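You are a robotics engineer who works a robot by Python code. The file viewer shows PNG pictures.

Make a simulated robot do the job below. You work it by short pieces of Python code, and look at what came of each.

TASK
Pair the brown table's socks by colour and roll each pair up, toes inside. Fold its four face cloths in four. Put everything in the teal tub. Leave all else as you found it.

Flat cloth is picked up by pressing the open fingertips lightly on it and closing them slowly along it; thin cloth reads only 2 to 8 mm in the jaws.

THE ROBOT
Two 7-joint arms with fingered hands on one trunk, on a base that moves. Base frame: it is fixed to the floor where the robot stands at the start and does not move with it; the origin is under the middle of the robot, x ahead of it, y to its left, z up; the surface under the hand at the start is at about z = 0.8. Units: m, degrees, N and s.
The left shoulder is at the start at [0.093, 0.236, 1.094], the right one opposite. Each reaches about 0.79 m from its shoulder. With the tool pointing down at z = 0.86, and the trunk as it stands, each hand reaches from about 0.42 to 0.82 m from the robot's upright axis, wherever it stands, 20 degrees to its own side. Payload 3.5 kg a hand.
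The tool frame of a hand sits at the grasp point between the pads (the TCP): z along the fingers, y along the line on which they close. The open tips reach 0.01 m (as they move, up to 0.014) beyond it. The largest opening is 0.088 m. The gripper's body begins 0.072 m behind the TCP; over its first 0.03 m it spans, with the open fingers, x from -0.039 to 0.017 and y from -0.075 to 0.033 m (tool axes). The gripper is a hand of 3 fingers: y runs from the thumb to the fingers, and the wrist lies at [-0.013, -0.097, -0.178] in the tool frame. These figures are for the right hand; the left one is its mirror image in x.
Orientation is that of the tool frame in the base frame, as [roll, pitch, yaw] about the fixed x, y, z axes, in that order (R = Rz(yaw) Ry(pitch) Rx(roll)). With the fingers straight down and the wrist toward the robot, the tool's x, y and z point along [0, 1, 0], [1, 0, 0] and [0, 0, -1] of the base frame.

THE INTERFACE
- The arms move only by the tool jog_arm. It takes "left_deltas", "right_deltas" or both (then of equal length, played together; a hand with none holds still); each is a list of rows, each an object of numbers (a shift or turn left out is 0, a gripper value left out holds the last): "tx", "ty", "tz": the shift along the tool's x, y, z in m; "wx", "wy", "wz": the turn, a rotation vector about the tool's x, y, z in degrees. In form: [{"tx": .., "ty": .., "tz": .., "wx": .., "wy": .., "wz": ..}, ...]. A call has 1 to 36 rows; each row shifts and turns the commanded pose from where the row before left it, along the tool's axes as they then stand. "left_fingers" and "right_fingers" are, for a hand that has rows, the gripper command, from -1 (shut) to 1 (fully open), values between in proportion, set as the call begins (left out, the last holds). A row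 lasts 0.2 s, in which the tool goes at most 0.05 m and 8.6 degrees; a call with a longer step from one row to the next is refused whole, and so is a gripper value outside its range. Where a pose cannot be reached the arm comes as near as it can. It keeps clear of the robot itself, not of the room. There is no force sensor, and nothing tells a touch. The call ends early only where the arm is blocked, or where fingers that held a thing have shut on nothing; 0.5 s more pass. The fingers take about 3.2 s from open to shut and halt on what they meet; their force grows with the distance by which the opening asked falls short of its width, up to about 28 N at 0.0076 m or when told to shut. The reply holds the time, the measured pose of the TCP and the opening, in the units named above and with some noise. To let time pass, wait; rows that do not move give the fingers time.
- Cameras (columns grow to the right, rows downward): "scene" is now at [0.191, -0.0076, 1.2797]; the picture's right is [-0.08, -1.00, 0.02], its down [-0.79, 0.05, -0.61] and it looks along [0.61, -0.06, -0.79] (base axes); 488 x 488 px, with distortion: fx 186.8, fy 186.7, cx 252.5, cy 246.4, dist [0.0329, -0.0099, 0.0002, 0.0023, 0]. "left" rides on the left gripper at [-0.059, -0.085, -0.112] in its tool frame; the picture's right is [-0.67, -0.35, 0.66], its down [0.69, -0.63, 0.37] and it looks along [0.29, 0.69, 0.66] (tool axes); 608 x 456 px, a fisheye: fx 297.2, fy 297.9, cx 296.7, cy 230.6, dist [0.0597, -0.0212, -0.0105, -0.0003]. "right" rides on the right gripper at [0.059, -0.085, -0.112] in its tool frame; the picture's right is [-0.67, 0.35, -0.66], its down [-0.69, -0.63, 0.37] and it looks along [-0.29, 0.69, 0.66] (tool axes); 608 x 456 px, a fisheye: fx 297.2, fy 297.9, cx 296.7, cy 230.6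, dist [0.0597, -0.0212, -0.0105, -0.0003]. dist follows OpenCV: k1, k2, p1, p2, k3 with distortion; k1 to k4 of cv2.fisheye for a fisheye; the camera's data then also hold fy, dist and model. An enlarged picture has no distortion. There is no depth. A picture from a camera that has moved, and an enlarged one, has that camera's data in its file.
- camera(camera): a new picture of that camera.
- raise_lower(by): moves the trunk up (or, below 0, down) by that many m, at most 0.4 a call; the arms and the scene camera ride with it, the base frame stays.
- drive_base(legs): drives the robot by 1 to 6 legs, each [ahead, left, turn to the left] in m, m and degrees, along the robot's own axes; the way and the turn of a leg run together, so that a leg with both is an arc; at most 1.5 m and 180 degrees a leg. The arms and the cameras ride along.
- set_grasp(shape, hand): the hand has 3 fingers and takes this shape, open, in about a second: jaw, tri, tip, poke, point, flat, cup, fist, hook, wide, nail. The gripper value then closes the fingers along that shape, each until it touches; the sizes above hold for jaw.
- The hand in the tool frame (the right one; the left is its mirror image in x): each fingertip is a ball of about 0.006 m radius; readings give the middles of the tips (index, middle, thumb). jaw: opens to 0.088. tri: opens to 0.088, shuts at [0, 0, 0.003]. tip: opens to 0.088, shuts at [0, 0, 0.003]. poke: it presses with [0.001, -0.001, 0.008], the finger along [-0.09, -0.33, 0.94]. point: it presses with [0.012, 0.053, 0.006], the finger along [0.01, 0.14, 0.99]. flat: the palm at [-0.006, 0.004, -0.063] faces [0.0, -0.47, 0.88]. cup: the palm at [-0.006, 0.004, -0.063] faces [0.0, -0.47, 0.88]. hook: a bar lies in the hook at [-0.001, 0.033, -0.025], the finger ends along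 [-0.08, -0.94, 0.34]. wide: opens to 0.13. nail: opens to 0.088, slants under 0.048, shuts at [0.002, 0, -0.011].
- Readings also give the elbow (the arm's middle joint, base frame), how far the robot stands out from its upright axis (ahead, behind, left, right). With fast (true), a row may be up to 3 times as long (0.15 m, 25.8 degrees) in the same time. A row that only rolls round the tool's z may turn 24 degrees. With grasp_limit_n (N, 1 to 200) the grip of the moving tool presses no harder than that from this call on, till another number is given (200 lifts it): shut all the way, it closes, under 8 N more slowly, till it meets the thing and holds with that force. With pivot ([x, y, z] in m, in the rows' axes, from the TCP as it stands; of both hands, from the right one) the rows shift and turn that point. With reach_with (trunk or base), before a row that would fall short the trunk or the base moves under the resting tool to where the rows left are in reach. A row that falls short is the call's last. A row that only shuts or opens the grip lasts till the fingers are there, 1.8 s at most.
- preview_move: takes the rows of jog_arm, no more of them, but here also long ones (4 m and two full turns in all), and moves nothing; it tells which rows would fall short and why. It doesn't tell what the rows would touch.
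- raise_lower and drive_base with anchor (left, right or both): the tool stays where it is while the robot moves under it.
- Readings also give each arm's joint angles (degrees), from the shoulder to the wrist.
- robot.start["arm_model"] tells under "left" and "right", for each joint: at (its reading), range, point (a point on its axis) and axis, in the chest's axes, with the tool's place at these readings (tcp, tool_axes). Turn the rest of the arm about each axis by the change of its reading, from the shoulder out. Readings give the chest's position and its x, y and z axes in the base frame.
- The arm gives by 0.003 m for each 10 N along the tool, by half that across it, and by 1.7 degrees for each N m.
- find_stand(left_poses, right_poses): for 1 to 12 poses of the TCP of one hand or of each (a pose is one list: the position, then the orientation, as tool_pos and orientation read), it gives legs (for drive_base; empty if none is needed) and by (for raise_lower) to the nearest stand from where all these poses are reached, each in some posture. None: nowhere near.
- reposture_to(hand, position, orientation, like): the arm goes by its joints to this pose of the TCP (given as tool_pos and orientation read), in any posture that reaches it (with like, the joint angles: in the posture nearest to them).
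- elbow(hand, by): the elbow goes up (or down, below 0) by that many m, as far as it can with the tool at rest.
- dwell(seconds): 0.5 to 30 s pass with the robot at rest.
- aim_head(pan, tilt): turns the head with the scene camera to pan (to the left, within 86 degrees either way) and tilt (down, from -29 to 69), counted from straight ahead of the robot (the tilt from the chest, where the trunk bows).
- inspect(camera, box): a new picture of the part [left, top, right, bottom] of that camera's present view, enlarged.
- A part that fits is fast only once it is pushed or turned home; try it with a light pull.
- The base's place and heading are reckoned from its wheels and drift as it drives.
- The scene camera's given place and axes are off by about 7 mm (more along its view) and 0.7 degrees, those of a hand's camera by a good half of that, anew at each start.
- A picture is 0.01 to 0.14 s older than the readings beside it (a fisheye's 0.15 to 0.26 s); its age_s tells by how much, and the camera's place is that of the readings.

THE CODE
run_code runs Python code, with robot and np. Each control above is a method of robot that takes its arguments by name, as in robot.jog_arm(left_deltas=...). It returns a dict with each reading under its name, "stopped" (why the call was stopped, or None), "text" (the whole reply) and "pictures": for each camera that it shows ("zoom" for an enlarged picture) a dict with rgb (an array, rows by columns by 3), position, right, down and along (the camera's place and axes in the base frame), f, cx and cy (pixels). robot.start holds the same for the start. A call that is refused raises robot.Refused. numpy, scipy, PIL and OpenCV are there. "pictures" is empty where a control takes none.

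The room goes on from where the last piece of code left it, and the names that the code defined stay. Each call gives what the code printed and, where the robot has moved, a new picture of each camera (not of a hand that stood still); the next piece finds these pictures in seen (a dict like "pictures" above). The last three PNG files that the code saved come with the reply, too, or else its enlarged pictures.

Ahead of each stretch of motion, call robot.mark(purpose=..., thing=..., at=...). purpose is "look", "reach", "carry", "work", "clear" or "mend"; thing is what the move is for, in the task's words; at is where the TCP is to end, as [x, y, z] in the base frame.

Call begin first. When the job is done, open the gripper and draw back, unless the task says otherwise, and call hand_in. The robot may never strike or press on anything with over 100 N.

Request:
begin()

```text
The code runs in /workdir/runs/start0.
clock: 0.0
left_tool_pos: [0.5281, 0.1877, 1.0036]
left_orientation: [-179.9, 0.0, 90.0]
left_finger_gap: 0.0877
left_shape: jaw
left_fingertips: [[-0.005, 0.0495, 0.0019], [0.0091, 0.0502, 0.0039], [-0.0007, -0.0498, 0.0012]]
left_joint angles: [72.2, 59.9, -32.2, 119.1, 101.9, -124.7, 103.9]
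left_elbow: [0.319, 0.435, 1.058]
right_tool_pos: [0.5234, -0.1999, 1.0256]
right_orientation: [-179.9, 0.0, 90.0]
right_finger_gap: 0.0875
right_shape: jaw
right_fingertips: [[0.0054, 0.0495, 0.0019], [-0.0088, 0.0499, 0.0034], [-0.0004, -0.0503, 0.0006]]
right_joint angles: [98.0, 77.7, -64.4, 120.1, -135.7, 95.8, -141.3]
right_elbow: [0.282, -0.461, 1.173]
trunk travel left (down, up): [-0.173, 0.282]
robot x, y, heading: [-0.0011, 0.0023, -0.0]
stands out: [0.59, 0.23, 0.51, 0.52]
chest position: [0.037, -0.0001, 1.0923]
chest axes: [[0.9773, 0.0, -0.2119], [0.0, 1.0, 0.0001], [0.2119, -0.0001, 0.9773]]
head pan, tilt: [-4.7, 40.3]
at 0 s; pictures: scene, right, left
```

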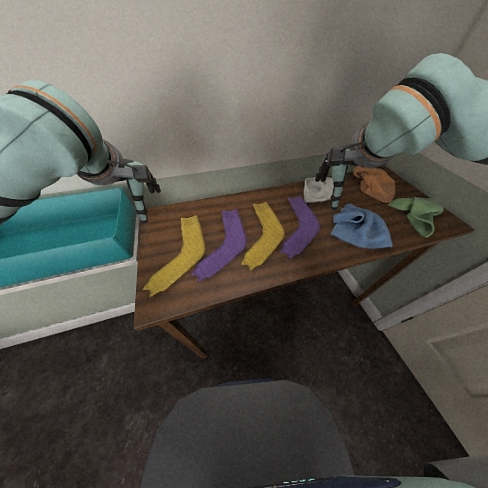

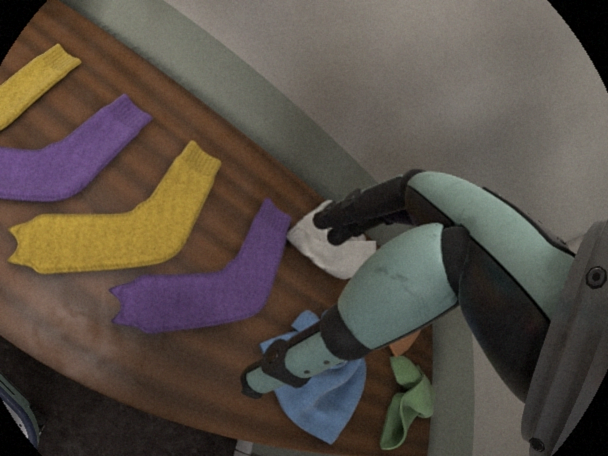

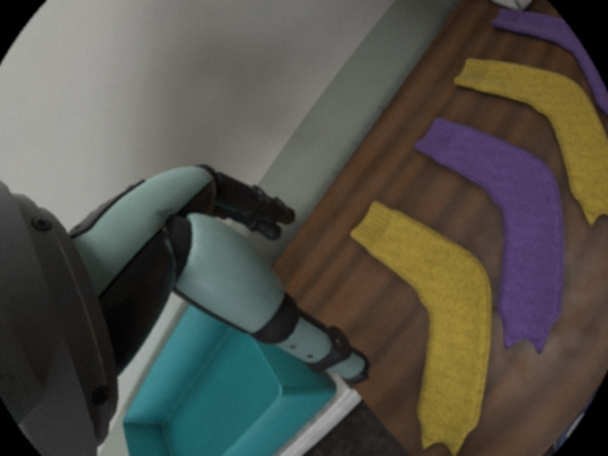

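```python
import json
print(robot.start.keys())
for k,v in robot.start.items():
    if k not in ('pictures','text'): print(k, v)
for k,p in robot.start['pictures'].items():
    print(k,{a:(b if a!='rgb' else b.shape) for a,b in p.items()})
r=robot.inspect(camera='scene',box=[125,160,335,370])
print(r['text'])
r2=robot.inspect(camera='scene',box=[290,130,480,320])
r3=robot.inspect(camera='scene',box=[0,150,200,350])
```

```text
dict_keys(['stopped', 'text', 'clock', 'left_tool_pos', 'left_orientation', 'left_finger_gap', 'left_shape', 'left_fingertips', 'left_joint angles', 'left_elbow', 'right_tool_pos', 'right_orientation', 'right_finger_gap', 'right_shape', 'right_fingertips', 'right_joint angles', 'right_elbow', 'trunk travel left (down, up)', 'robot x, y, heading', 'stands out', 'chest position', 'chest axes', 'head pan, tilt', 'pictures', 'arm_model'])
stopped None
clock 0.0
left_tool_pos [0.5281, 0.1877, 1.0036]
left_orientation [-179.9, 0.0, 90.0]
left_finger_gap 0.0877
left_shape jaw
left_fingertips [[-0.005, 0.0495, 0.0019], [0.0091, 0.0502, 0.0039], [-0.0007, -0.0498, 0.0012]]
left_joint angles [72.2, 59.9, -32.2, 119.1, 101.9, -124.7, 103.9]
left_elbow [0.319, 0.435, 1.058]
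right_tool_pos [0.5234, -0.1999, 1.0256]
right_orientation [-179.9, 0.0, 90.0]
right_finger_gap 0.0875
right_shape jaw
right_fingertips [[0.0054, 0.0495, 0.0019], [-0.0088, 0.0499, 0.0034], [-0.0004, -0.0503, 0.0006]]
right_joint angles [98.0, 77.7, -64.4, 120.1, -135.7, 95.8, -141.3]
right_elbow [0.282, -0.461, 1.173]
trunk travel left (down, up) [-0.173, 0.282]
robot x, y, heading [-0.0011, 0.0023, -0.0]
stands out [0.59, 0.23, 0.51, 0.52]
chest position [0.037, -0.0001, 1.0923]
chest axes [[0.9773, 0.0, -0.2119], [0.0, 1.0, 0.0001], [0.2119, -0.0001, 0.9773]]
head pan, tilt [-4.7, 40.3]
arm_model {'left': {'at': [72.18, 59.88, -32.22, 119.09, 101.9, -124.69, 103.88], 'range': [[-66.0, 170.0], [-23.0, 147.0], [-147.0, 147.0], [2.0, 144.0], [-164.0, 164.0], [-164.0, 164.0], [-172.0, 172.0]], 'point': [[0.0356, 0.1731, 0.0005], [0.0545, 0.2364, 0.0138], [0.1177, 0.3009, 0.0127], [0.2826, 0.4348, 0.0261], [0.3256, 0.3665, 0.0781], [0.3616, 0.2006, 0.1727], [0.4033, 0.2006, 0.1368]], 'axis': [[0.0011, -0.9554, -0.2954], [0.3025, -0.2813, 0.9107], [-0.6998, -0.7143, 0.0118], [0.3862, -0.3922, -0.8349], [-0.1849, 0.8538, -0.4866], [-0.9272, 0.2071, -0.3122], [-0.7588, 0.0, 0.6513]], 'slides': [False, False, False, False, False, False, False], 'tcp': [0.4943, 0.1879, 0.0197], 'tool_axes': [[-0.0005, 1.0, -0.0005], [0.9768, 0.0006, 0.214], [0.214, -0.0004, -0.9768]]}, 'right': {'at': [97.97, 77.67, -64.41, 120.08, -135.68, 95.83, -141.25], 'range': [[-66.0, 170.0], [-23.0, 147.0], [-147.0, 147.0], [2.0, 144.0], [-164.0, 164.0], [-164.0, 164.0], [-172.0, 172.0]], 'point': [[0.0356, -0.1729, 0.0006], [0.0553, -0.2336, 0.0223], [0.0992, -0.3069, 0.0516], [0.2225, -0.461, 0.1311], [0.2794, -0.3895, 0.1603], [0.3523, -0.2124, 0.1933], [0.3941, -0.2124, 0.1574]], 'axis': [[-0.0012,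 -0.9553, 0.2956], [0.1423, -0.2928, -0.9455], [0.4867, -0.8111, 0.3244], [-0.5006, 0.0453, 0.8645], [0.3755, 0.9112, 0.1697], [0.0261, 0.6754, -0.737], [0.7583, -0.0001, -0.6519]], 'slides': [False, False, False, False, False, False, False], 'tcp': [0.4849, -0.1997, 0.0402], 'tool_axes': [[0.0002, 1.0, 0.0001], [0.977, -0.0002, 0.2133], [0.2133, 0.0001, -0.977]]}}
scene {'position': array([ 0.191 , -0.0076,  1.2797]), 'right': array([-0.0802, -0.9966,  0.0173]), 'down': array([-0.7916,  0.0531, -0.6087]), 'along': array([ 0.6057, -0.0625, -0.7932]), 'f': 186.8, 'cx': 252.5, 'cy': 246.4, 'fy': 186.7, 'dist': array([ 0.0329, -0.0099,  0.0002,  0.0023,  0.    ]), 'model': 'radial', 'age_s': 0.078, 'rgb': (488, 488, 3)}
right {'position': array([ 0.4386, -0.1405,  1.1376]), 'right': array([ 0.3489, -0.6705,  0.6548]), 'down': array([-0.6308, -0.6848, -0.365 ]), 'along': array([ 0.693 , -0.2856, -0.6619]), 'f': 297.2, 'cx': 296.7, 'cy': 230.6, 'fy': 297.9, 'dist': array([ 0.0597, -0.0212, -0.0105, -0.0003]), 'model': 'fisheye', 'age_s': 0.196, 'rgb': (456, 608, 3)}
left {'position': array([0.4425, 0.1297, 1.1159]), 'right': array([-0.3496, -0.6699, -0.655 ]), 'down': array([-0.6296,  0.6857, -0.3653]), 'along': array([ 0.6939,  0.2847, -0.6614]), 'f': 297.2, 'cx': 296.7, 'cy': 230.6, 'fy': 297.9, 'dist': array([ 0.0597, -0.0212, -0.0105, -0.0003]), 'model': 'fisheye', 'age_s': 0.179, 'rgb': (456, 608, 3)}
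2.34 times; it has an f, cx and cy of its own
at 0 s; pictures: 002_zoom.png, 003_zoom.png, 004_zoom.png
```

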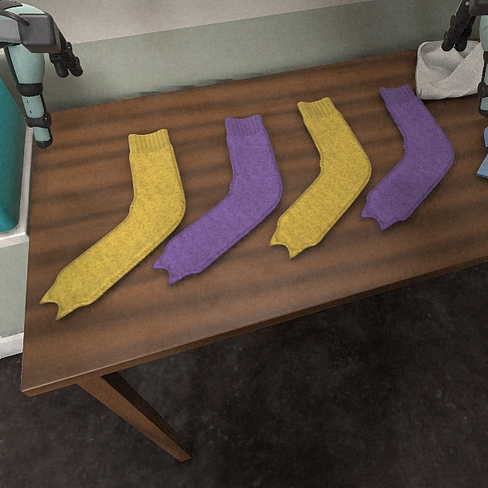

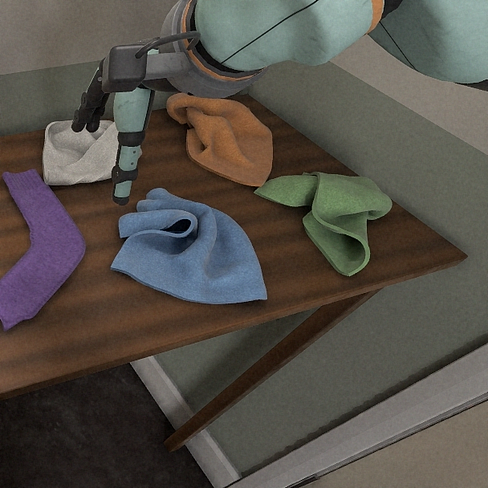

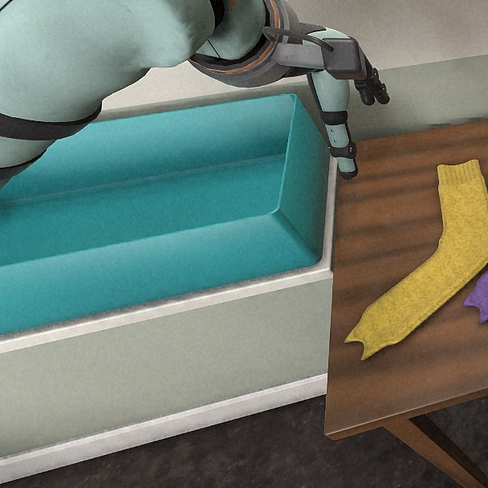

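```python
import cv2, os
from PIL import Image
from scipy.spatial.transform import Rotation as Rot
def camR(p):
    R=np.array([p['right'],p['down'],p['along']],float)
    U,_,V=np.linalg.svd(R); return U@V
def proj(p,P):
    P=np.atleast_2d(np.asarray(P,float)); c=(P-np.asarray(p['position']))@camR(p).T
    f=p['f']; fy=p.get('fy',f); m=p.get('model'); d=p.get('dist')
    if m=='fisheye':
        r=np.hypot(c[:,0],c[:,1])+1e-12; th=np.arctan2(r,c[:,2])
        td=th*(1+d[0]*th**2+d[1]*th**4+d[2]*th**6+d[3]*th**8)
        x=c[:,0]/r*td; y=c[:,1]/r*td
        bad=th>1.35
    else:
        z=np.maximum(c[:,2],1e-6); x=c[:,0]/z; y=c[:,1]/z; bad=c[:,2]<=0.01
        if d is not None and m is not None:
            r2=x*x+y*y; bad|=r2>4.5
            k=1+d[0]*r2+d[1]*r2**2+d[4]*r2**3
            x,y=x*k+2*d[2]*x*y+d[3]*(r2+2*x*x), y*k+d[2]*(r2+2*y*y)+2*d[3]*x*y
    uv=np.stack([f*x+p['cx'],fy*y+p['cy']],1); uv[bad]=-1e4
    return uv
def ray(p,uv):
    uv=np.atleast_2d(np.asarray(uv,float)); f=p['f']; fy=p.get('fy',f); m=p.get('model'); d=p.get('dist')
    x=(uv[:,0]-p['cx'])/f; y=(uv[:,1]-p['cy'])/fy
    if m=='fisheye':
        td=np.hypot(x,y)+1e-12; th=td.copy()
        for i in range(30): th=td/(1+d[0]*th**2+d[1]*th**4+d[2]*th**6+d[3]*th**8)
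        c=np.stack([x/td*np.sin(th),y/td*np.sin(th),np.cos(th)],1)
    else:
        if d is not None and m is not None:
            x0,y0=x.copy(),y.copy()
            for i in range(40):
                r2=x*x+y*y;k=1+d[0]*r2+d[1]*r2**2+d[4]*r2**3
                x,y=(x0-2*d[2]*x*y-d[3]*(r2+2*x*x))/k,(y0-d[2]*(r2+2*y*y)-2*d[3]*x*y)/k
        c=np.stack([x,y,np.ones_like(x)],1); c/=np.linalg.norm(c,axis=1)[:,None]
    return c@camR(p)
def onz(p,uv,z):
    d=ray(p,uv); o=np.asarray(p['position']); return o+d*((z-o[2])/d[:,2])[:,None]
def tri(obs):
    A=np.zeros((3,3));b=np.zeros(3)
    for p,uv in obs:
        d=ray(p,uv)[0];M=np.eye(3)-np.outer(d,d);A+=M;b+=M@np.asarray(p['position'])
    X=np.linalg.solve(A,b)
    return X,[np.linalg.norm(np.cross(ray(p,uv)[0],X-p['position'])) for p,uv in obs]
def top(p,xr,yr,z=0.8,res=0.001,grid=0.05,name=None,gain=1.0):
    xs=np.arange(xr[1],xr[0],-res); ys=np.arange(yr[1],yr[0],-res)
    X,Y=np.meshgrid(xs,ys,indexing='ij')
    uv=proj(p,np.stack([X.ravel(),Y.ravel(),np.full(X.size,z)],1)).astype(np.float32).reshape(X.shape+(2,))
    im=cv2.remap(p['rgb'],uv[...,0],uv[...,1],cv2.INTER_CUBIC)
    if gain!=1: im=np.clip(im*gain,0,255).astype(np.uint8)
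    if grid:
        ov=im.copy()
        for x in np.arange(np.ceil(xr[0]/grid)*grid,xr[1],grid):
            r=int(round((xr[1]-x)/res)); cv2.line(ov,(0,r),(im.shape[1],r),(255,255,255),1)
        for y in np.arange(np.ceil(yr[0]/grid)*grid,yr[1],grid):
            c=int(round((yr[1]-y)/res)); cv2.line(ov,(c,0),(c,im.shape[0]),(255,255,255),1)
        im=cv2.addWeighted(im,0.78,ov,0.22,0)
        for x in np.arange(np.ceil(xr[0]/grid)*grid,xr[1],grid):
            r=int(round((xr[1]-x)/res)); cv2.putText(im,'%.2f'%x,(2,r-2),0,0.38,(255,255,0),1)
        for y in np.arange(np.ceil(yr[0]/grid)*grid,yr[1],grid):
            c=int(round((yr[1]-y)/res)); cv2.putText(im,'%.2f'%y,(c-16,11),0,0.38,(255,255,0),1)
    if name: Image.fromarray(im).save(name)
    return im
S0=robot.start['pictures']
Z1,Z2,Z3=r['pictures']['zoom'],r2['pictures']['zoom'],r3['pictures']['zoom']
print({a:b for a,b in Z1.items() if a!='rgb'})
top(Z1,(0.25,0.8),(-0.35,0.35),name='a.png',res=0.0008)
top(S0['right'],(0.25,0.8),(-0.7,0.3),name='b.png')
top(S0['left'],(0.25,0.8),(-0.3,0.7),name='c.png',gain=1.3)
```

```text
{'position': array([ 0.191 , -0.0076,  1.2797]), 'right': array([-0.0802, -0.9966,  0.0173]), 'down': array([-0.7916,  0.0531, -0.6087]), 'along': array([ 0.6057, -0.0625, -0.7932]), 'f': 437.9, 'cx': 296.3, 'cy': 201.4, 'age_s': 0.078}
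at 0 s; pictures: a.png, b.png, c.png
```

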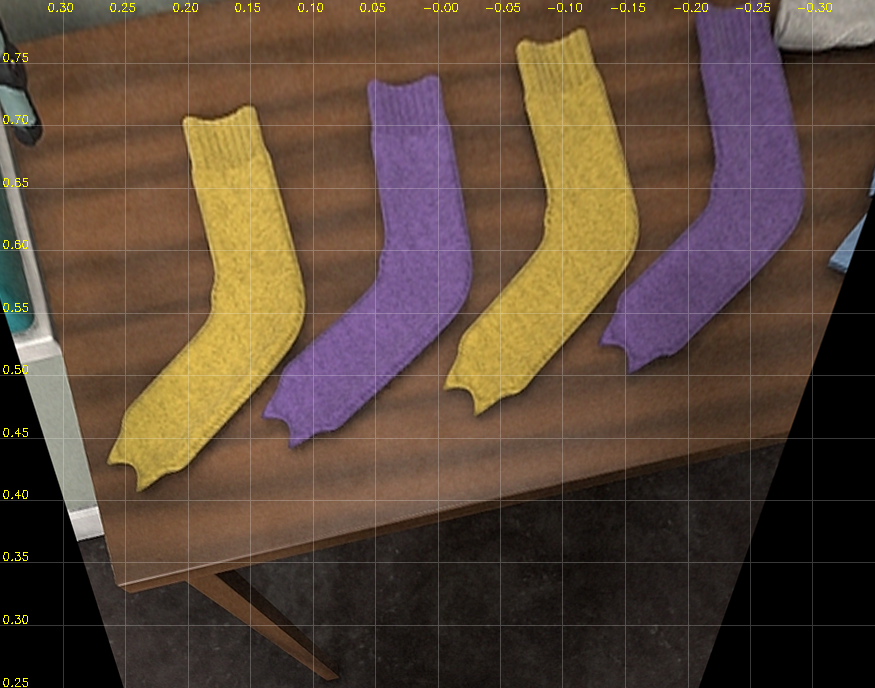

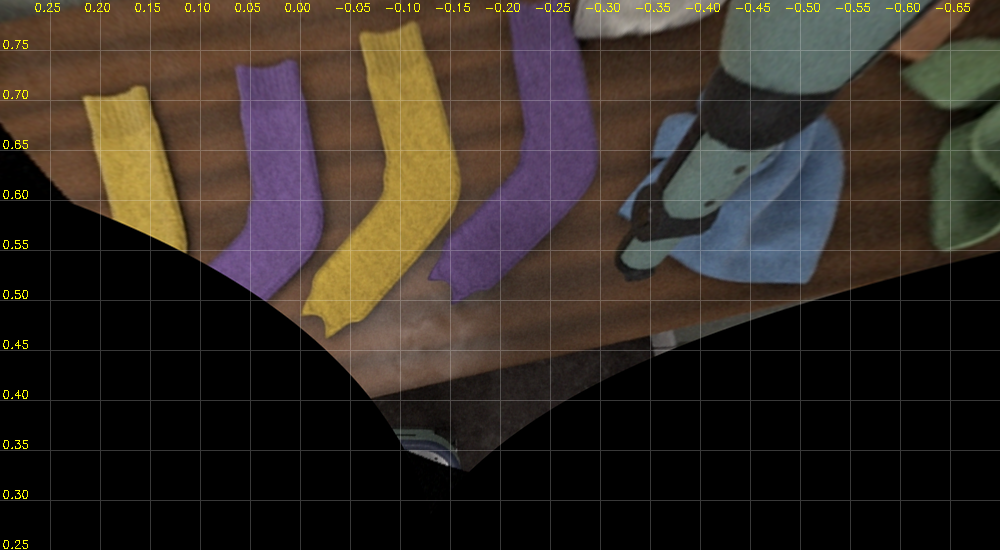

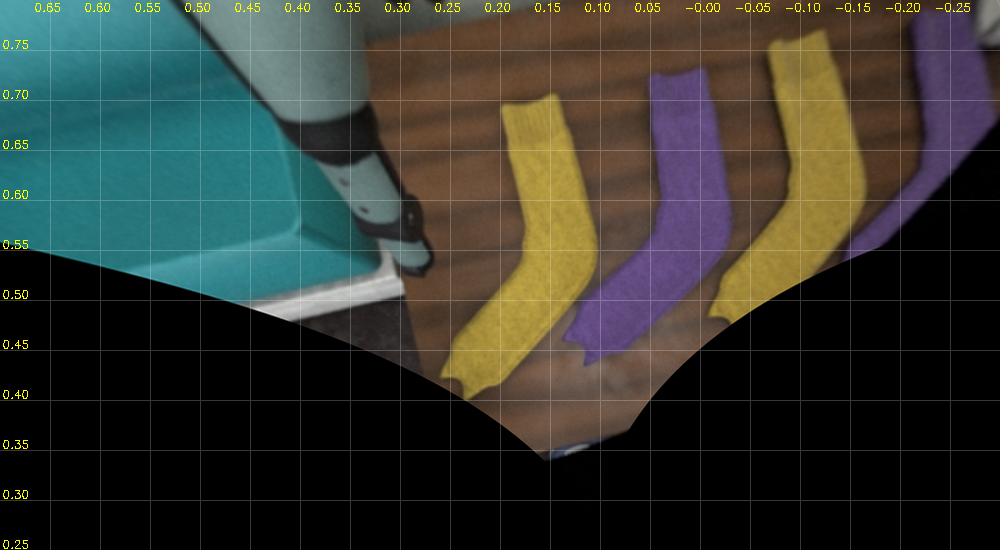

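```python
import time
top(S0['scene'],(0.2,1.15),(-1.1,1.0),name='a.png',res=0.0016,grid=0.1)
top(Z2,(0.45,1.1),(-1.0,-0.2),name='b.png',res=0.0008)
z=robot.inspect(camera='scene',box=[325,195,405,275])['pictures']['zoom']
Image.fromarray(z['rgb']).resize((900,900),Image.BICUBIC).save('c.png')
```

```text
at 0 s; pictures: a.png, b.png, c.png
```

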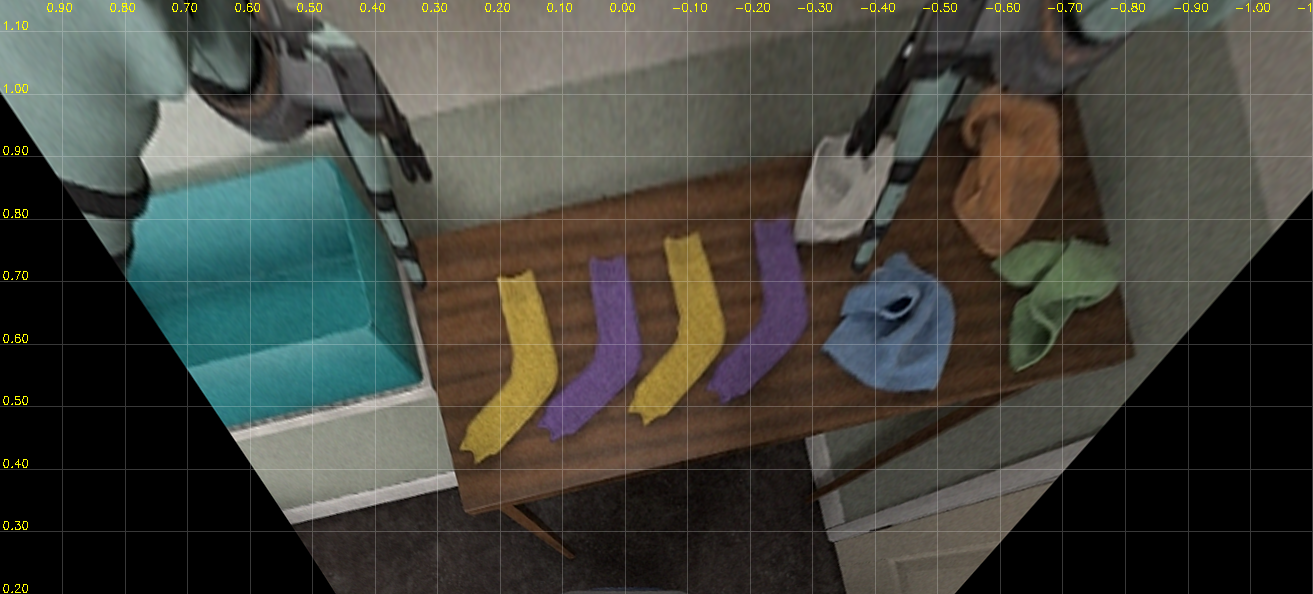

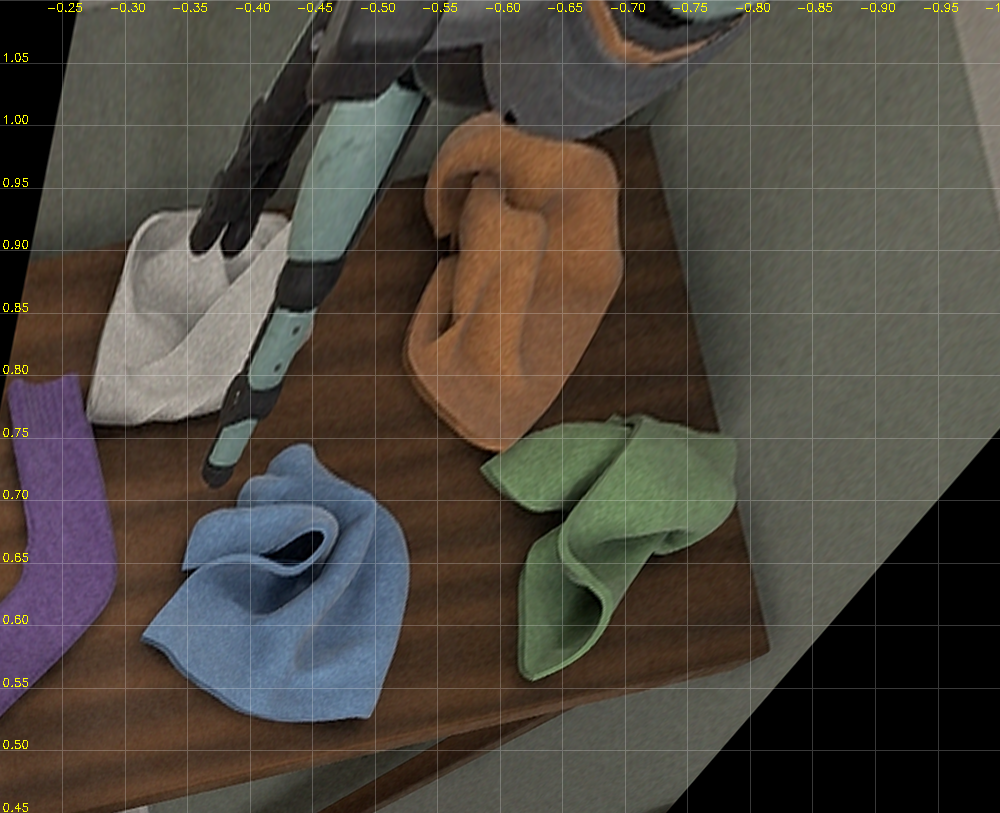

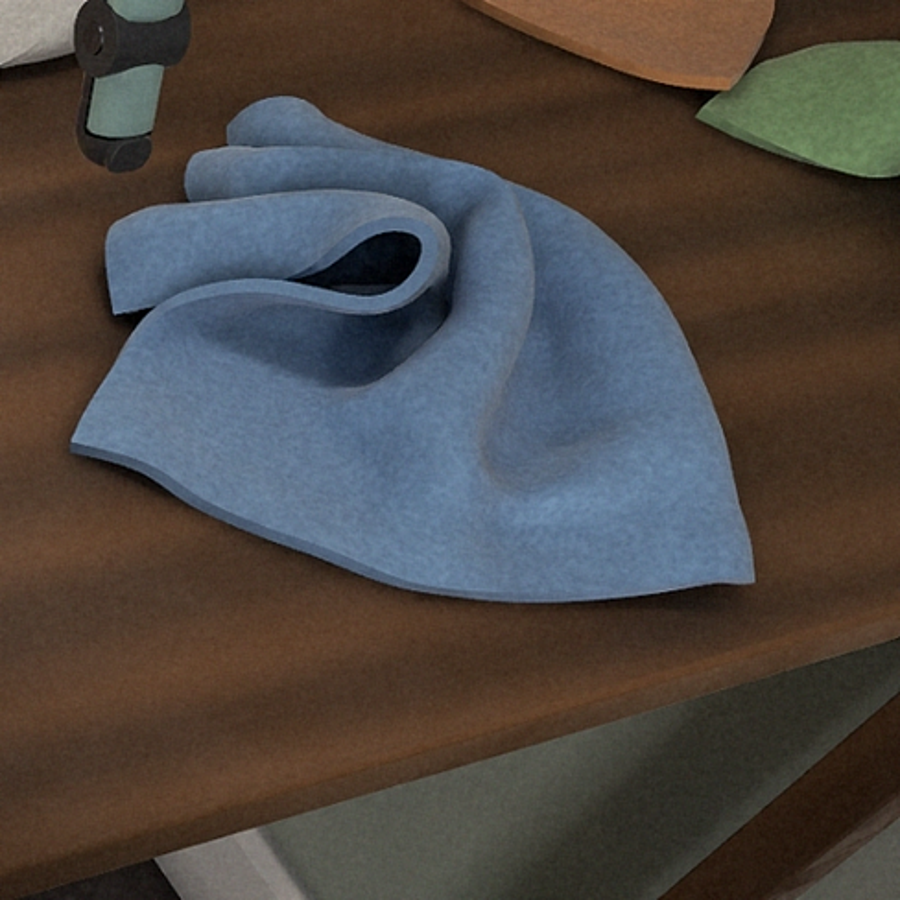

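```python
def zoom(cam,box,name=None,size=900):
    z=robot.inspect(camera=cam,box=[int(b) for b in box])['pictures']['zoom']
    if name:
        h,w=z['rgb'].shape[:2]; s=size/max(h,w)
        Image.fromarray(z['rgb']).resize((int(w*s),int(h*s)),Image.BICUBIC).save(name)
    return z
za=zoom('scene',[135,220,225,310],'a.png')
zb=zoom('right',[0,130,300,355],'b.png',1100)
zc=zoom('scene',[345,155,455,265],'c.png')
```

```text
at 0 s; pictures: a.png, b.png, c.png
```

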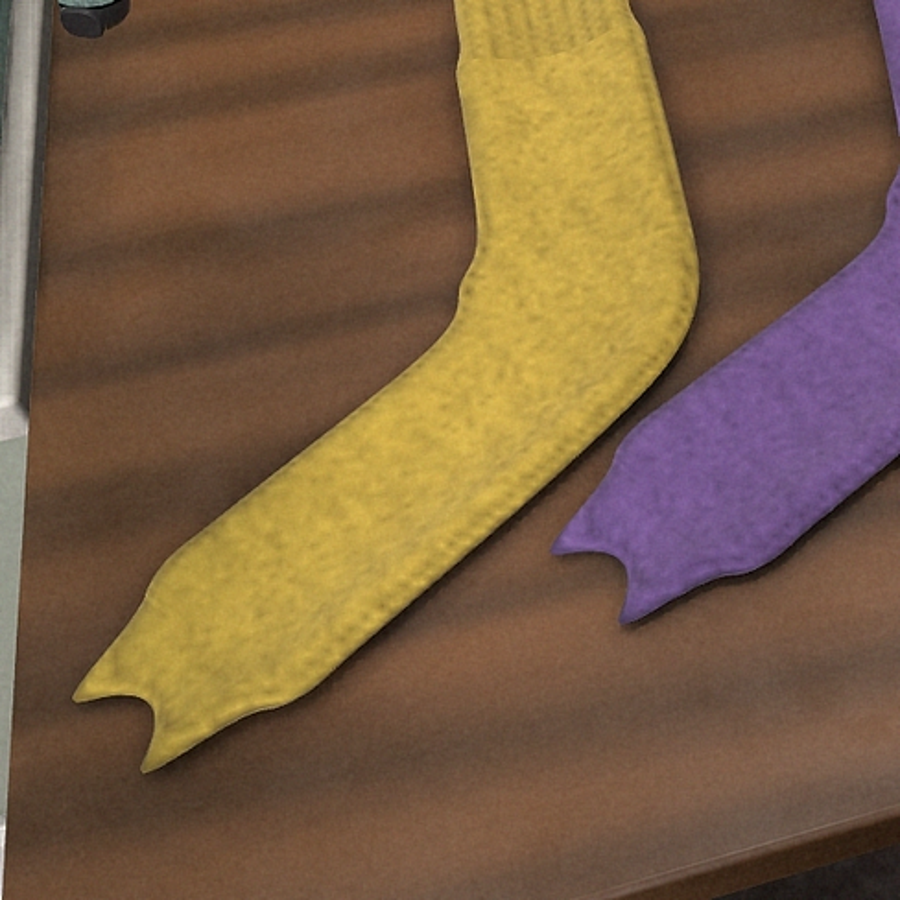

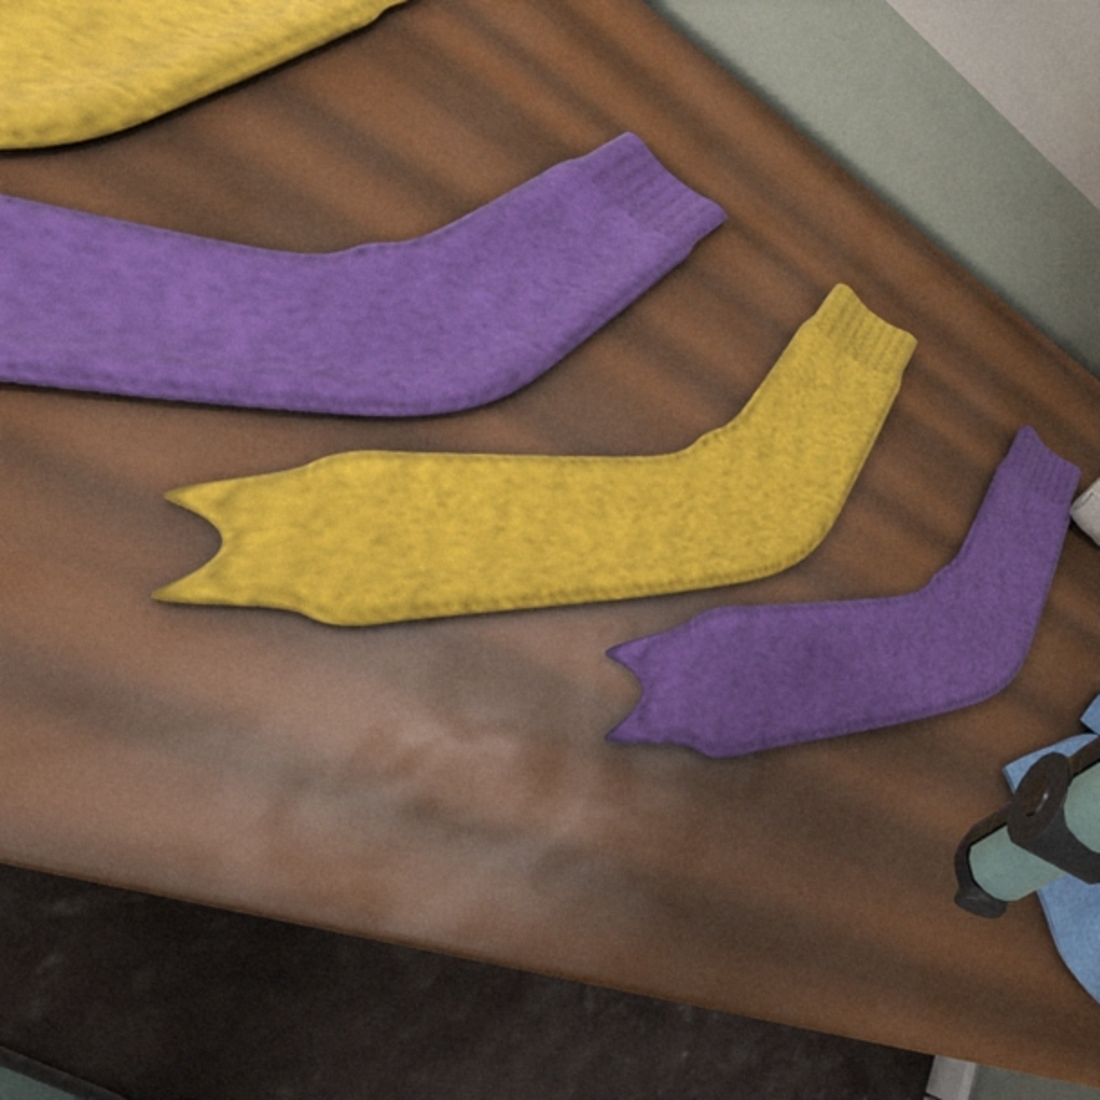

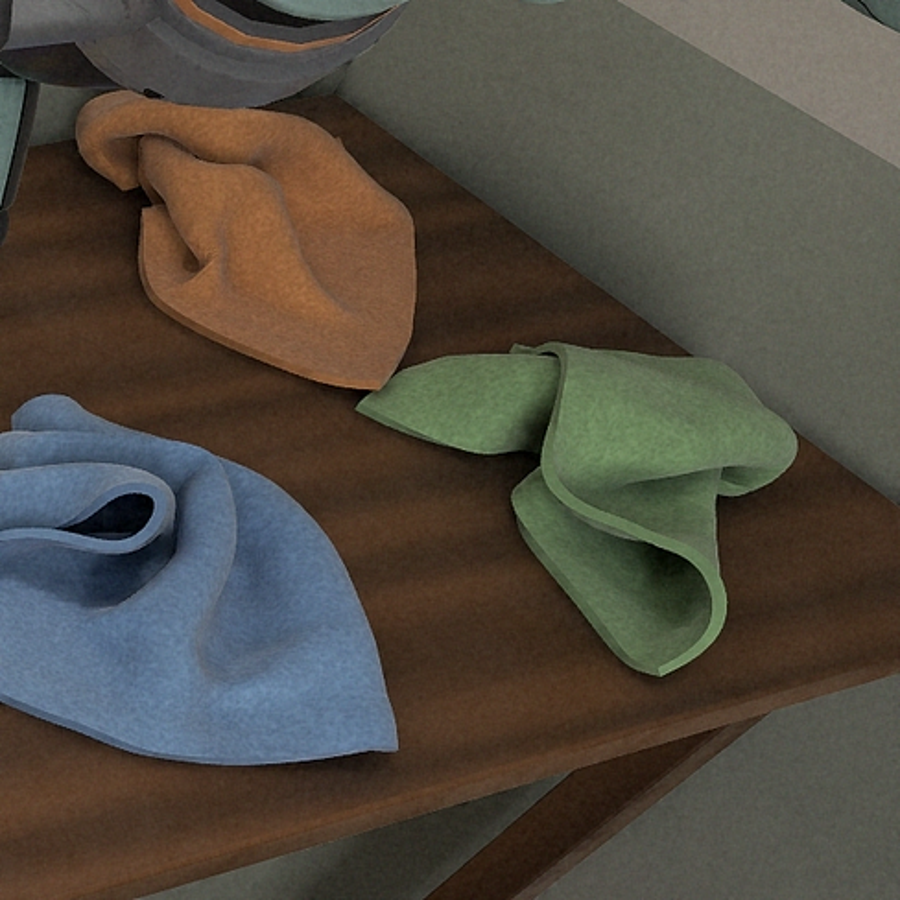

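```python
from scipy.interpolate import PchipInterpolator, CubicSpline
from scipy.spatial.transform import RotationSpline, Slerp
R0=np.array([[0,1,0],[1,0,0],[0,0,-1]],float).T
def ori(psi,th=0,ph=0): return Rot.from_euler('ZYX',[psi,th,ph],degrees=True).as_matrix()@R0
def unori(R): return Rot.from_matrix(R@R0.T).as_euler('ZYX',degrees=True)
def rpy(R): return Rot.from_matrix(R).as_euler('xyz',degrees=True)
def hd(a): return np.array([np.cos(np.radians(a)),np.sin(np.radians(a)),0.])
UP=np.array([0,0,1.])
LAST=robot.start
def meas(h,r=None):
    r=r or LAST
    return np.array(r[h+'_tool_pos'],float),Rot.from_euler('xyz',r[h+'_orientation'],degrees=True).as_matrix()
CMD={h:meas(h) for h in ('left','right')}
LOG=[]
def resync(h=None):
    for k in ([h] if h else ('left','right')): CMD[k]=meas(k)
def rows_of(h,poses,start=None):
    p,R=start or CMD[h]; out=[]
    for q,Q in poses:
        t=R.T@(q-p); w=Rot.from_matrix(R.T@Q).as_rotvec(degrees=True)
        out.append(dict(tx=float(t[0]),ty=float(t[1]),tz=float(t[2]),wx=float(w[0]),wy=float(w[1]),wz=float(w[2]))); p,R=q,Q
    return out
def plan(W,v=0.16,w=32,n=None,ease=True,starts=None):
    # W: {hand:[(pos,R),...]}, same number of waypoints per hand
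    starts=starts or CMD
    W={h:[starts[h]]+[(np.array(p,float),R) for p,R in l] for h,l in W.items()}
    m=len(next(iter(W.values())))
    vs=np.broadcast_to(v,(m-1,))
    T=[0]
    for i in range(1,m):
        d=max(max(np.linalg.norm(l[i][0]-l[i-1][0])/vs[i-1],np.degrees(Rot.from_matrix(l[i-1][1].T@l[i][1]).magnitude())/w) for l in W.values())
        T.append(T[-1]+max(d,0.02))
    T=np.array(T)
    N=n or max(1,int(np.ceil(T[-1]/0.2))+(1 if ease else 0))
    while True:
        wt=np.ones(N)
        if ease and N>=4: wt[0]=wt[-1]=0.5
        ts=np.minimum(np.cumsum(wt)/wt.sum()*T[-1],T[-1])
        out={};ok=True
        for h,l in W.items():
            P=PchipInterpolator(T,np.array([a for a,b in l]))(ts)
            Q=Slerp(T,Rot.from_matrix(np.array([b for a,b in l])))(ts).as_matrix()
            out[h]=list(zip(P,Q))
            for r in rows_of(h,out[h],starts[h]):
                if np.linalg.norm([r['tx'],r['ty'],r['tz']])>0.049 or np.linalg.norm([r['wx'],r['wy'],r['wz']])>8.5: ok=False
        if ok: return out
        N+=1
def gv(gap,full=0.088): return float(np.clip(2*gap/full-1,-1,1))
def status(hs=('left','right')):
    for h in hs:
        p,R=meas(h); e=(p-CMD[h][0])*1000; a=np.degrees(Rot.from_matrix(R.T@CMD[h][1]).magnitude())
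        print(h,'pos',p.round(4),'ypr',unori(R).round(1),'err mm',e.round(1),'deg %.1f'%a,'gap',LAST[h+'_finger_gap'],'tips',LAST[h+'_fingertips'],'elb',LAST[h+'_elbow'],'q',np.round(LAST[h+'_joint angles']).astype(int).tolist())
    print('t',LAST['clock'],'stopped',LAST['stopped'])
def play(P,g=None,limit=None,quiet=False,**kw):
    global LAST
    N=len(next(iter(P.values())))
    for s in range(0,N,36):
        a=dict(kw)
        for h in P:
            a[h+'_deltas']=rows_of(h,P[h][s:s+36])
            if g and h in g and s==0: a[h+'_fingers']=g[h]
        if limit is not None and s==0: a['grasp_limit_n']=limit
        t0=time.time(); LAST=robot.jog_arm(**a); LOG.append(LAST)
        for h in P: CMD[h]=P[h][s:s+36][-1]
        if LAST['stopped']:
            print('STOPPED',LAST['text']); 
            for h in P: resync(h)
            return False
    if not quiet: status(list(P)); print('wall %.0f s'%(time.time()-t0))
    return True
def go(W,g=None,limit=None,quiet=False,**kw): return play(plan(W,**kw),g,limit,quiet)
def preview(W):
    a={h+'_deltas':rows_of(h,[(np.array(p,float),R) for p,R in l]) for h,l in W.items()}
    r=robot.preview_move(**a); print(r['text']); return r
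def t2w(c,r,xr,yr,res): return np.array([xr[1]-r*res,yr[1]-c*res])
# sock masks
xr,yr,res=(0.35,0.85),(-0.35,0.32),0.001
im=top(Z1,xr,yr,z=0.808,res=res,grid=0)
hsv=cv2.cvtColor(im,cv2.COLOR_RGB2HSV)
my=((hsv[...,0]>19)&(hsv[...,0]<32)&(hsv[...,1]>110)&(hsv[...,2]>110)).astype(np.uint8)
mp=((hsv[...,0]>125)&(hsv[...,0]<150)&(hsv[...,1]>50)).astype(np.uint8)
SO={}
for nm,m in (('Y',my),('P',mp)):
    n,lab,st,ce=cv2.connectedComponentsWithStats(m)
    ids=sorted([i for i in range(1,n) if st[i,4]>5000],key=lambda i:ce[i][0])
    for k,i in enumerate(ids):
        rr,cc=np.nonzero(lab==i); P=np.stack([xr[1]-rr*res,yr[1]-cc*res],1); SO[nm+str(k+1)]=P
        c=P.mean(0); w_,V=np.linalg.eigh(np.cov(P.T)); d=V[:,1]*np.sign(V[0,1])
        print(nm,k+1,len(P),c.round(4),np.degrees(np.arctan2(d[1],d[0])).round(1),((P-c)@d).min().round(3),((P-c)@d).max().round(3))
preview({'left':[((0.51,-0.04,0.87),ori(-42)),((0.51,-0.04,0.81),ori(-42)),((0.46,0.21,0.9),ori(-42))],'right':[((0.73,-0.1,0.87),ori(12)),((0.73,-0.1,0.81),ori(12)),((0.66,0.16,0.9),ori(12))]})
```

```text
Y 1 20096 [0.5517 0.1691] -14.1 -0.159 0.155
Y 2 19861 [ 0.6117 -0.0936] -13.2 -0.158 0.155
P 1 19702 [0.5781 0.0372] -19.2 -0.157 0.154
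P 2 19494 [ 0.6387 -0.2244] -17.4 -0.157 0.153
right hand would fall short: row 3 (row 3: the arm would meet the robot's body; short by 0.016 m and 0.0 degrees; the last pose is in reach with the trunk moved by -0.05 m; with reach_with the robot looks for a place from which the rows are in reach)
left fingertips at the last pose, as now bent (base frame): [[0.492, 0.173, 0.9], [0.502, 0.183, 0.899], [0.422, 0.243, 0.9]]
right fingertips at the last pose, as now bent (base frame): [[0.706, 0.175, 0.9], [0.71, 0.162, 0.899], [0.61, 0.15, 0.901]]
at 0 s; pictures: scene
```

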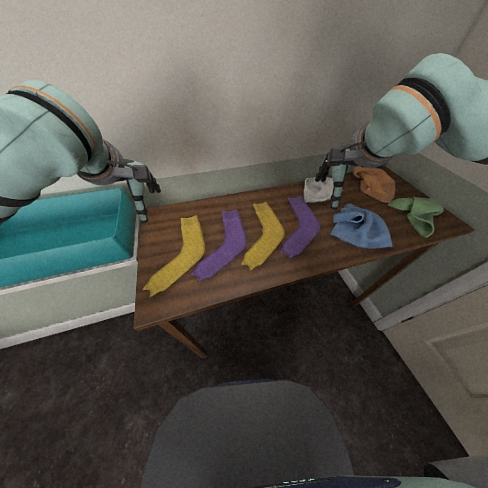

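```python
def pv(W,short=True):
    a={h+'_deltas':rows_of(h,[(np.array(p,float),R) for p,R in l]) for h,l in W.items()}
    r=robot.preview_move(**a); t=r['text']
    return ' | '.join(l for l in t.split('\n') if 'fingertips at' not in l)
for yl,yr_ in ((-42,22),(-42,30),(-50,20),(-55,12)):
    print(yl,yr_,pv({'left':[((0.52,-0.045,0.87),ori(yl)),((0.53,-0.055,0.81),ori(yl)),((0.53,-0.055,0.9),ori(yl)),((0.465,0.21,0.9),ori(yl)),((0.465,0.21,0.81),ori(yl))],'right':[((0.73,-0.1,0.87),ori(yr_)),((0.715,-0.1,0.81),ori(yr_)),((0.715,-0.1,0.9),ori(yr_)),((0.655,0.165,0.9),ori(yr_)),((0.655,0.165,0.81),ori(yr_))]}))
AM=robot.start['arm_model']
def fk(h,q,r=None):
    r=r or LAST; m=AM[h]
    R=np.eye(3);t=np.zeros(3);pts=[];axs=[]
    for i in range(7):
        a=np.array(m['axis'][i]);a=a/np.linalg.norm(a);p=np.array(m['point'][i])
        pts.append(R@p+t);axs.append(R@a)
        Ri=Rot.from_rotvec(a*np.radians(q[i]-m['at'][i])).as_matrix()
        t=R@(p-Ri@p)+t;R=R@Ri
    C=np.array(r['chest axes']).T;c=np.array(r['chest position'])
    T=np.array(m['tool_axes']).T
    return C@(R@np.array(m['tcp'])+t)+c, C@R@T, np.array(pts)@C.T+c, np.array(axs)@C.T
for h in ('left','right'):
    p,R,pts,ax=fk(h,LAST[h+'_joint angles']); print(p.round(4),unori(R).round(1)); print(pts.round(3), np.linalg.norm(np.diff(pts,axis=0),axis=1).round(3), np.linalg.norm(pts[3]-pts[1]),np.linalg.norm(pts[5]-pts[3]))
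```

```text
-42 22 right hand would fall short: row 1, 4, 5 (row 1: joint 7 at its end (1 is at the shoulder); short by 0.006 m and 0.0 degrees; the last pose is in reach with the trunk moved by -0.1 m; with reach_with the robot looks for a place from which the rows are in reach)
-42 30 right hand would fall short: row 1, 2, 3, 4, 5 (row 1: joint 7 at its end (1 is at the shoulder); short by 0.038 m and 4.0 degrees; the last pose is in reach with the trunk moved by -0.1 m; with reach_with the robot looks for a place from which the rows are in reach)
-50 20 right hand would fall short: row 4, 5 (row 4: the arm would meet the robot's body; short by 0.006 m and 0.0 degrees; the last pose is in reach with the trunk moved by -0.05 m; with reach_with the robot looks for a place from which the rows are in reach)
-55 12 right hand would fall short: row 4, 5 (row 4: the arm would meet the robot's body; short by 0.013 m and 0.0 degrees; the last pose is in reach with the trunk moved by -0.1 m; with reach_with the robot looks for a place from which the rows are in reach)
[0.5243 0.1879 1.0071] [ 0.1 -0.2 -0. ]
[[0.072 0.173 1.085]
 [0.093 0.236 1.094]
 [0.155 0.301 1.08 ]
 [0.319 0.435 1.058]
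 [0.372 0.366 1.1  ]
 [0.427 0.201 1.185]
 [0.46  0.201 1.141]] [0.067 0.09  0.213 0.096 0.194 0.055] 0.3025597661375812 0.2873736394454594
[ 0.5195 -0.1999  1.0292] [ 0.  -0.2 -0. ]
[[ 0.072 -0.173  1.085]
 [ 0.096 -0.234  1.102]
 [ 0.145 -0.307  1.122]
 [ 0.282 -0.461  1.173]
 [ 0.344 -0.39   1.19 ]
 [ 0.422 -0.213  1.207]
 [ 0.455 -0.213  1.163]] [0.067 0.09  0.213 0.096 0.194 0.055] 0.30250030698459945 0.2872590334770283
at 0 s; pictures: scene
```

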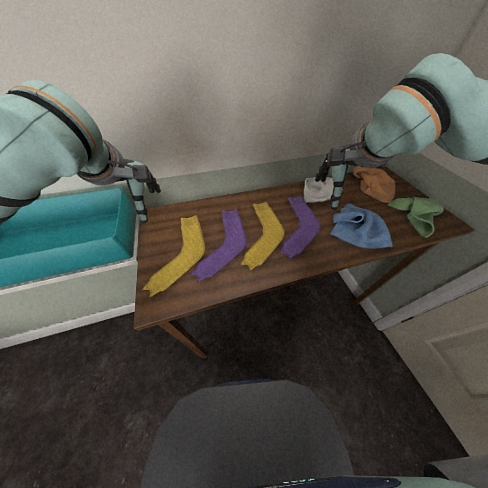

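```python
from scipy.optimize import least_squares
def rodr(a,t):
    K=np.array([[0,-a[2],a[1]],[a[2],0,-a[0]],[-a[1],a[0],0]]); return np.eye(3)+np.sin(t)*K+(1-np.cos(t))*K@K
AX={h:[np.array(a)/np.linalg.norm(a) for a in AM[h]['axis']] for h in AM}
PT={h:[np.array(a) for a in AM[h]['point']] for h in AM}
def fkc(h,q):
    m=AM[h];R=np.eye(3);t=np.zeros(3);pts=np.zeros((7,3));axs=np.zeros((7,3))
    for i in range(7):
        a=AX[h][i];p=PT[h][i];pts[i]=R@p+t;axs[i]=R@a
        Ri=rodr(a,np.radians(q[i]-m['at'][i]));t=R@(p-Ri@p)+t;R=R@Ri
    return R@np.array(m['tcp'])+t,R@np.array(m['tool_axes']).T,pts,axs
def chest(stand=None,dz=0):
    if stand is None: return np.array(LAST['chest axes']).T,np.array(LAST['chest position'])+[0,0,dz]
    Rz=Rot.from_euler('z',stand[2],degrees=True).as_matrix()
    return Rz@np.array(robot.start['chest axes']).T,Rz@np.array([0.038,0,1.0923+dz])+[stand[0],stand[1],0]
def ik(h,p,R,q0,ch,iters=40):
    C,c=ch;p=C.T@(np.array(p)-c);R=C.T@R;q=np.array(q0,float);rg=np.array(AM[h]['range']);mid=rg.mean(1);half=(rg[:,1]-rg[:,0])/2
    for it in range(iters):
        a,A,pts,axs=fkc(h,q)
        e=np.r_[p-a,0.2*Rot.from_matrix(R@A.T).as_rotvec()]
        J=np.vstack([np.cross(axs,a-pts).T,0.2*axs.T])
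        Ji=J.T@np.linalg.inv(J@J.T+1e-4*np.eye(6))
        s=(q-mid)/half; g=-0.35*np.sign(s)*np.abs(s)**7
        dq=Ji@e+(np.eye(7)-Ji@J)@g*(it<iters-5)
        dq*=min(1,0.3/(np.abs(dq).max()+1e-9)); q=np.clip(q+np.degrees(dq),rg[:,0],rg[:,1])
    a,A,pts,axs=fkc(h,q);e=np.r_[p-a,0.2*Rot.from_matrix(R@A.T).as_rotvec()]
    return q,np.linalg.norm(e),pts@C.T+c
def sweep(h,poses,ch,q0=None,show=True):
    q=np.array(q0 if q0 is not None else LAST[h+'_joint angles']);out=[]
    for p,R in poses:
        q,e,pts=ik(h,p,R,q,ch);out.append((q,e,pts))
        if show: print(h[0],np.round(p,3),unori(R).round(0),'err %.3f'%e,q.round(0).astype(int).tolist(),'elb',pts[3].round(2),'wr',pts[5].round(2))
    return out
ch=chest((0,0,0))
for psi,P in ((-42,(0.47,0.2,0.83)),(-42,(0.52,0.05,0.83)),(0,(0.55,0.15,0.83)),(-90,(0.55,0.1,0.83))):
    sweep('left',[(P,ori(psi,th)) for th in (0,-20,-40,0,30,60,80)],ch); print()
```

```text
l [0.47 0.2  0.83] [-42.   0.   0.] err 0.000 [32, 54, -19, 122, 84, -87, 32] elb [0.21 0.46 0.92] wr [0.41 0.27 1.01]
l [0.47 0.2  0.83] [-42. -20.   0.] err 0.000 [15, 48, -7, 126, 74, -63, 11] elb [0.13 0.46 0.88] wr [0.37 0.31 0.96]
l [0.47 0.2  0.83] [-42. -40.  -0.] err 0.000 [4, 42, -4, 122, 83, -36, -23] elb [0.07 0.44 0.86] wr [0.34 0.34 0.9 ]
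l [0.47 0.2  0.83] [-42.   0.   0.] err 0.000 [34, 57, -22, 122, 83, -83, 32] elb [0.21 0.47 0.94] wr [0.41 0.27 1.01]
l [0.47 0.2  0.83] [-42.  30.   0.] err 0.000 [69, 60, -57, 107, 108, -101, 49] elb [0.31 0.44 1.03] wr [0.48 0.21 1.03]
l [0.47 0.2  0.83] [-42.  60.   0.] err 0.000 [93, 46, -89, 82, 136, -115, 51] elb [0.38 0.35 1.09] wr [0.56 0.14 1.  ]
l [0.47 0.2  0.83] [-42.  80.   0.] err 0.000 [97, 31, -103, 60, 158, -134, 53] elb [0.4  0.27 1.08] wr [0.6  0.1  0.96]

l [0.52 0.05 0.83] [-42.   0.   0.] err 0.000 [55, 36, -39, 108, 72, -91, 47] elb [0.31 0.36 0.92] wr [0.46 0.12 1.01]
l [0.52 0.05 0.83] [-42. -20.   0.] err 0.000 [40, 36, -34, 116, 52, -66, 36] elb [0.25 0.38 0.88] wr [0.42 0.16 0.96]
l [0.52 0.05 0.83] [-42. -40.  -0.] err 0.000 [27, 34, -31, 116, 35, -35, 22] elb [0.19 0.38 0.84] wr [0.39 0.19 0.9 ]
l [0.52 0.05 0.83] [-42.   0.   0.] err 0.000 [56, 37, -41, 108, 72, -89, 48] elb [0.32 0.36 0.93] wr [0.46 0.12 1.01]
l [0.52 0.05 0.83] [-42.  30.   0.] err 0.000 [82, 34, -64, 84, 106, -104, 55] elb [0.38 0.3  1.03] wr [0.53 0.06 1.03]
l [0.52 0.05 0.83] [-42.  60.   0.] err 0.000 [93, 11, -73, 37, 133, -133, 52] elb [0.39 0.17 1.05] wr [ 0.61 -0.01  1.  ]
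l [0.52 0.05 0.83] [-42.  80.   0.] err 0.045 [94, -6, -22, 6, 80, -147, 43] elb [0.36 0.1  1.05] wr [ 0.62 -0.02  0.98]

l [0.55 0.15 0.83] [0. 0. 0.] err 0.000 [57, 48, -45, 111, 65, -103, 94] elb [0.31 0.4  0.96] wr [0.45 0.16 1.01]
l [0.55 0.15 0.83] [  0. -20.   0.] err 0.000 [45, 46, -44, 120, 34, -94, 95] elb [0.27 0.41 0.92] wr [0.4  0.16 0.96]
l [0.55 0.15 0.83] [  0. -40.   0.] err 0.000 [34, 42, -45, 121, -3, -80, 96] elb [0.22 0.41 0.87] wr [0.36 0.16 0.9 ]
l [0.55 0.15 0.83] [0. 0. 0.] err 0.000 [53, 43, -39, 111, 64, -107, 91] elb [0.3  0.39 0.93] wr [0.45 0.16 1.01]
l [0.55 0.15 0.83] [ 0. 30.  0.] err 0.000 [76, 46, -58, 86, 105, -107, 86] elb [0.36 0.37 1.03] wr [0.56 0.16 1.03]
l [0.55 0.15 0.83] [ 0. 60.  0.] err 0.000 [86, 28, -63, 39, 136, -133, 77] elb [0.39 0.27 1.04] wr [0.66 0.16 1.  ]
l [0.55 0.15 0.83] [ 0. 80.  0.] err 0.042 [92, 12, 2, 2, 78, -147, 67] elb [0.4  0.2  1.07] wr [0.67 0.18 0.99]

l [0.55 0.1  0.83] [-90.   0.   0.] err 0.000 [59, 34, -29, 82, 112, -101, -18] elb [0.33 0.35 0.94] wr [0.56 0.2  1.01]
l [0.55 0.1  0.83] [-90. -20.   0.] err 0.000 [50, 29, -14, 79, 119, -100, -32] elb [0.3  0.34 0.89] wr [0.56 0.25 0.96]
l [0.55 0.1  0.83] [-90. -40.   0.] err 0.000 [45, 18, 4, 71, 127, -109, -40] elb [0.28 0.3  0.86] wr [0.56 0.29 0.9 ]
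l [0.55 0.1  0.83] [-90.   0.   0.] err 0.000 [58, 33, -26, 82, 111, -104, -17] elb [0.33 0.34 0.93] wr [0.56 0.2  1.01]
l [0.55 0.1  0.83] [-90.  30.  -0.] err 0.000 [80, 35, -59, 78, 112, -107, -1] elb [0.38 0.31 1.02] wr [0.56 0.1  1.03]
l [0.55 0.1  0.83] [-90.  60.   0.] err 0.000 [97, 22, -87, 62, 121, -117, 10] elb [0.4  0.22 1.07] wr [ 0.56 -0.01  1.  ]
l [0.55 0.1  0.83] [-90.  80.  -0.] err 0.000 [98, 6, -98, 42, 127, -132, 13] elb [0.38 0.14 1.05] wr [ 0.56 -0.06  0.96]
at 0 s; pictures: none, as the robot has not moved
```

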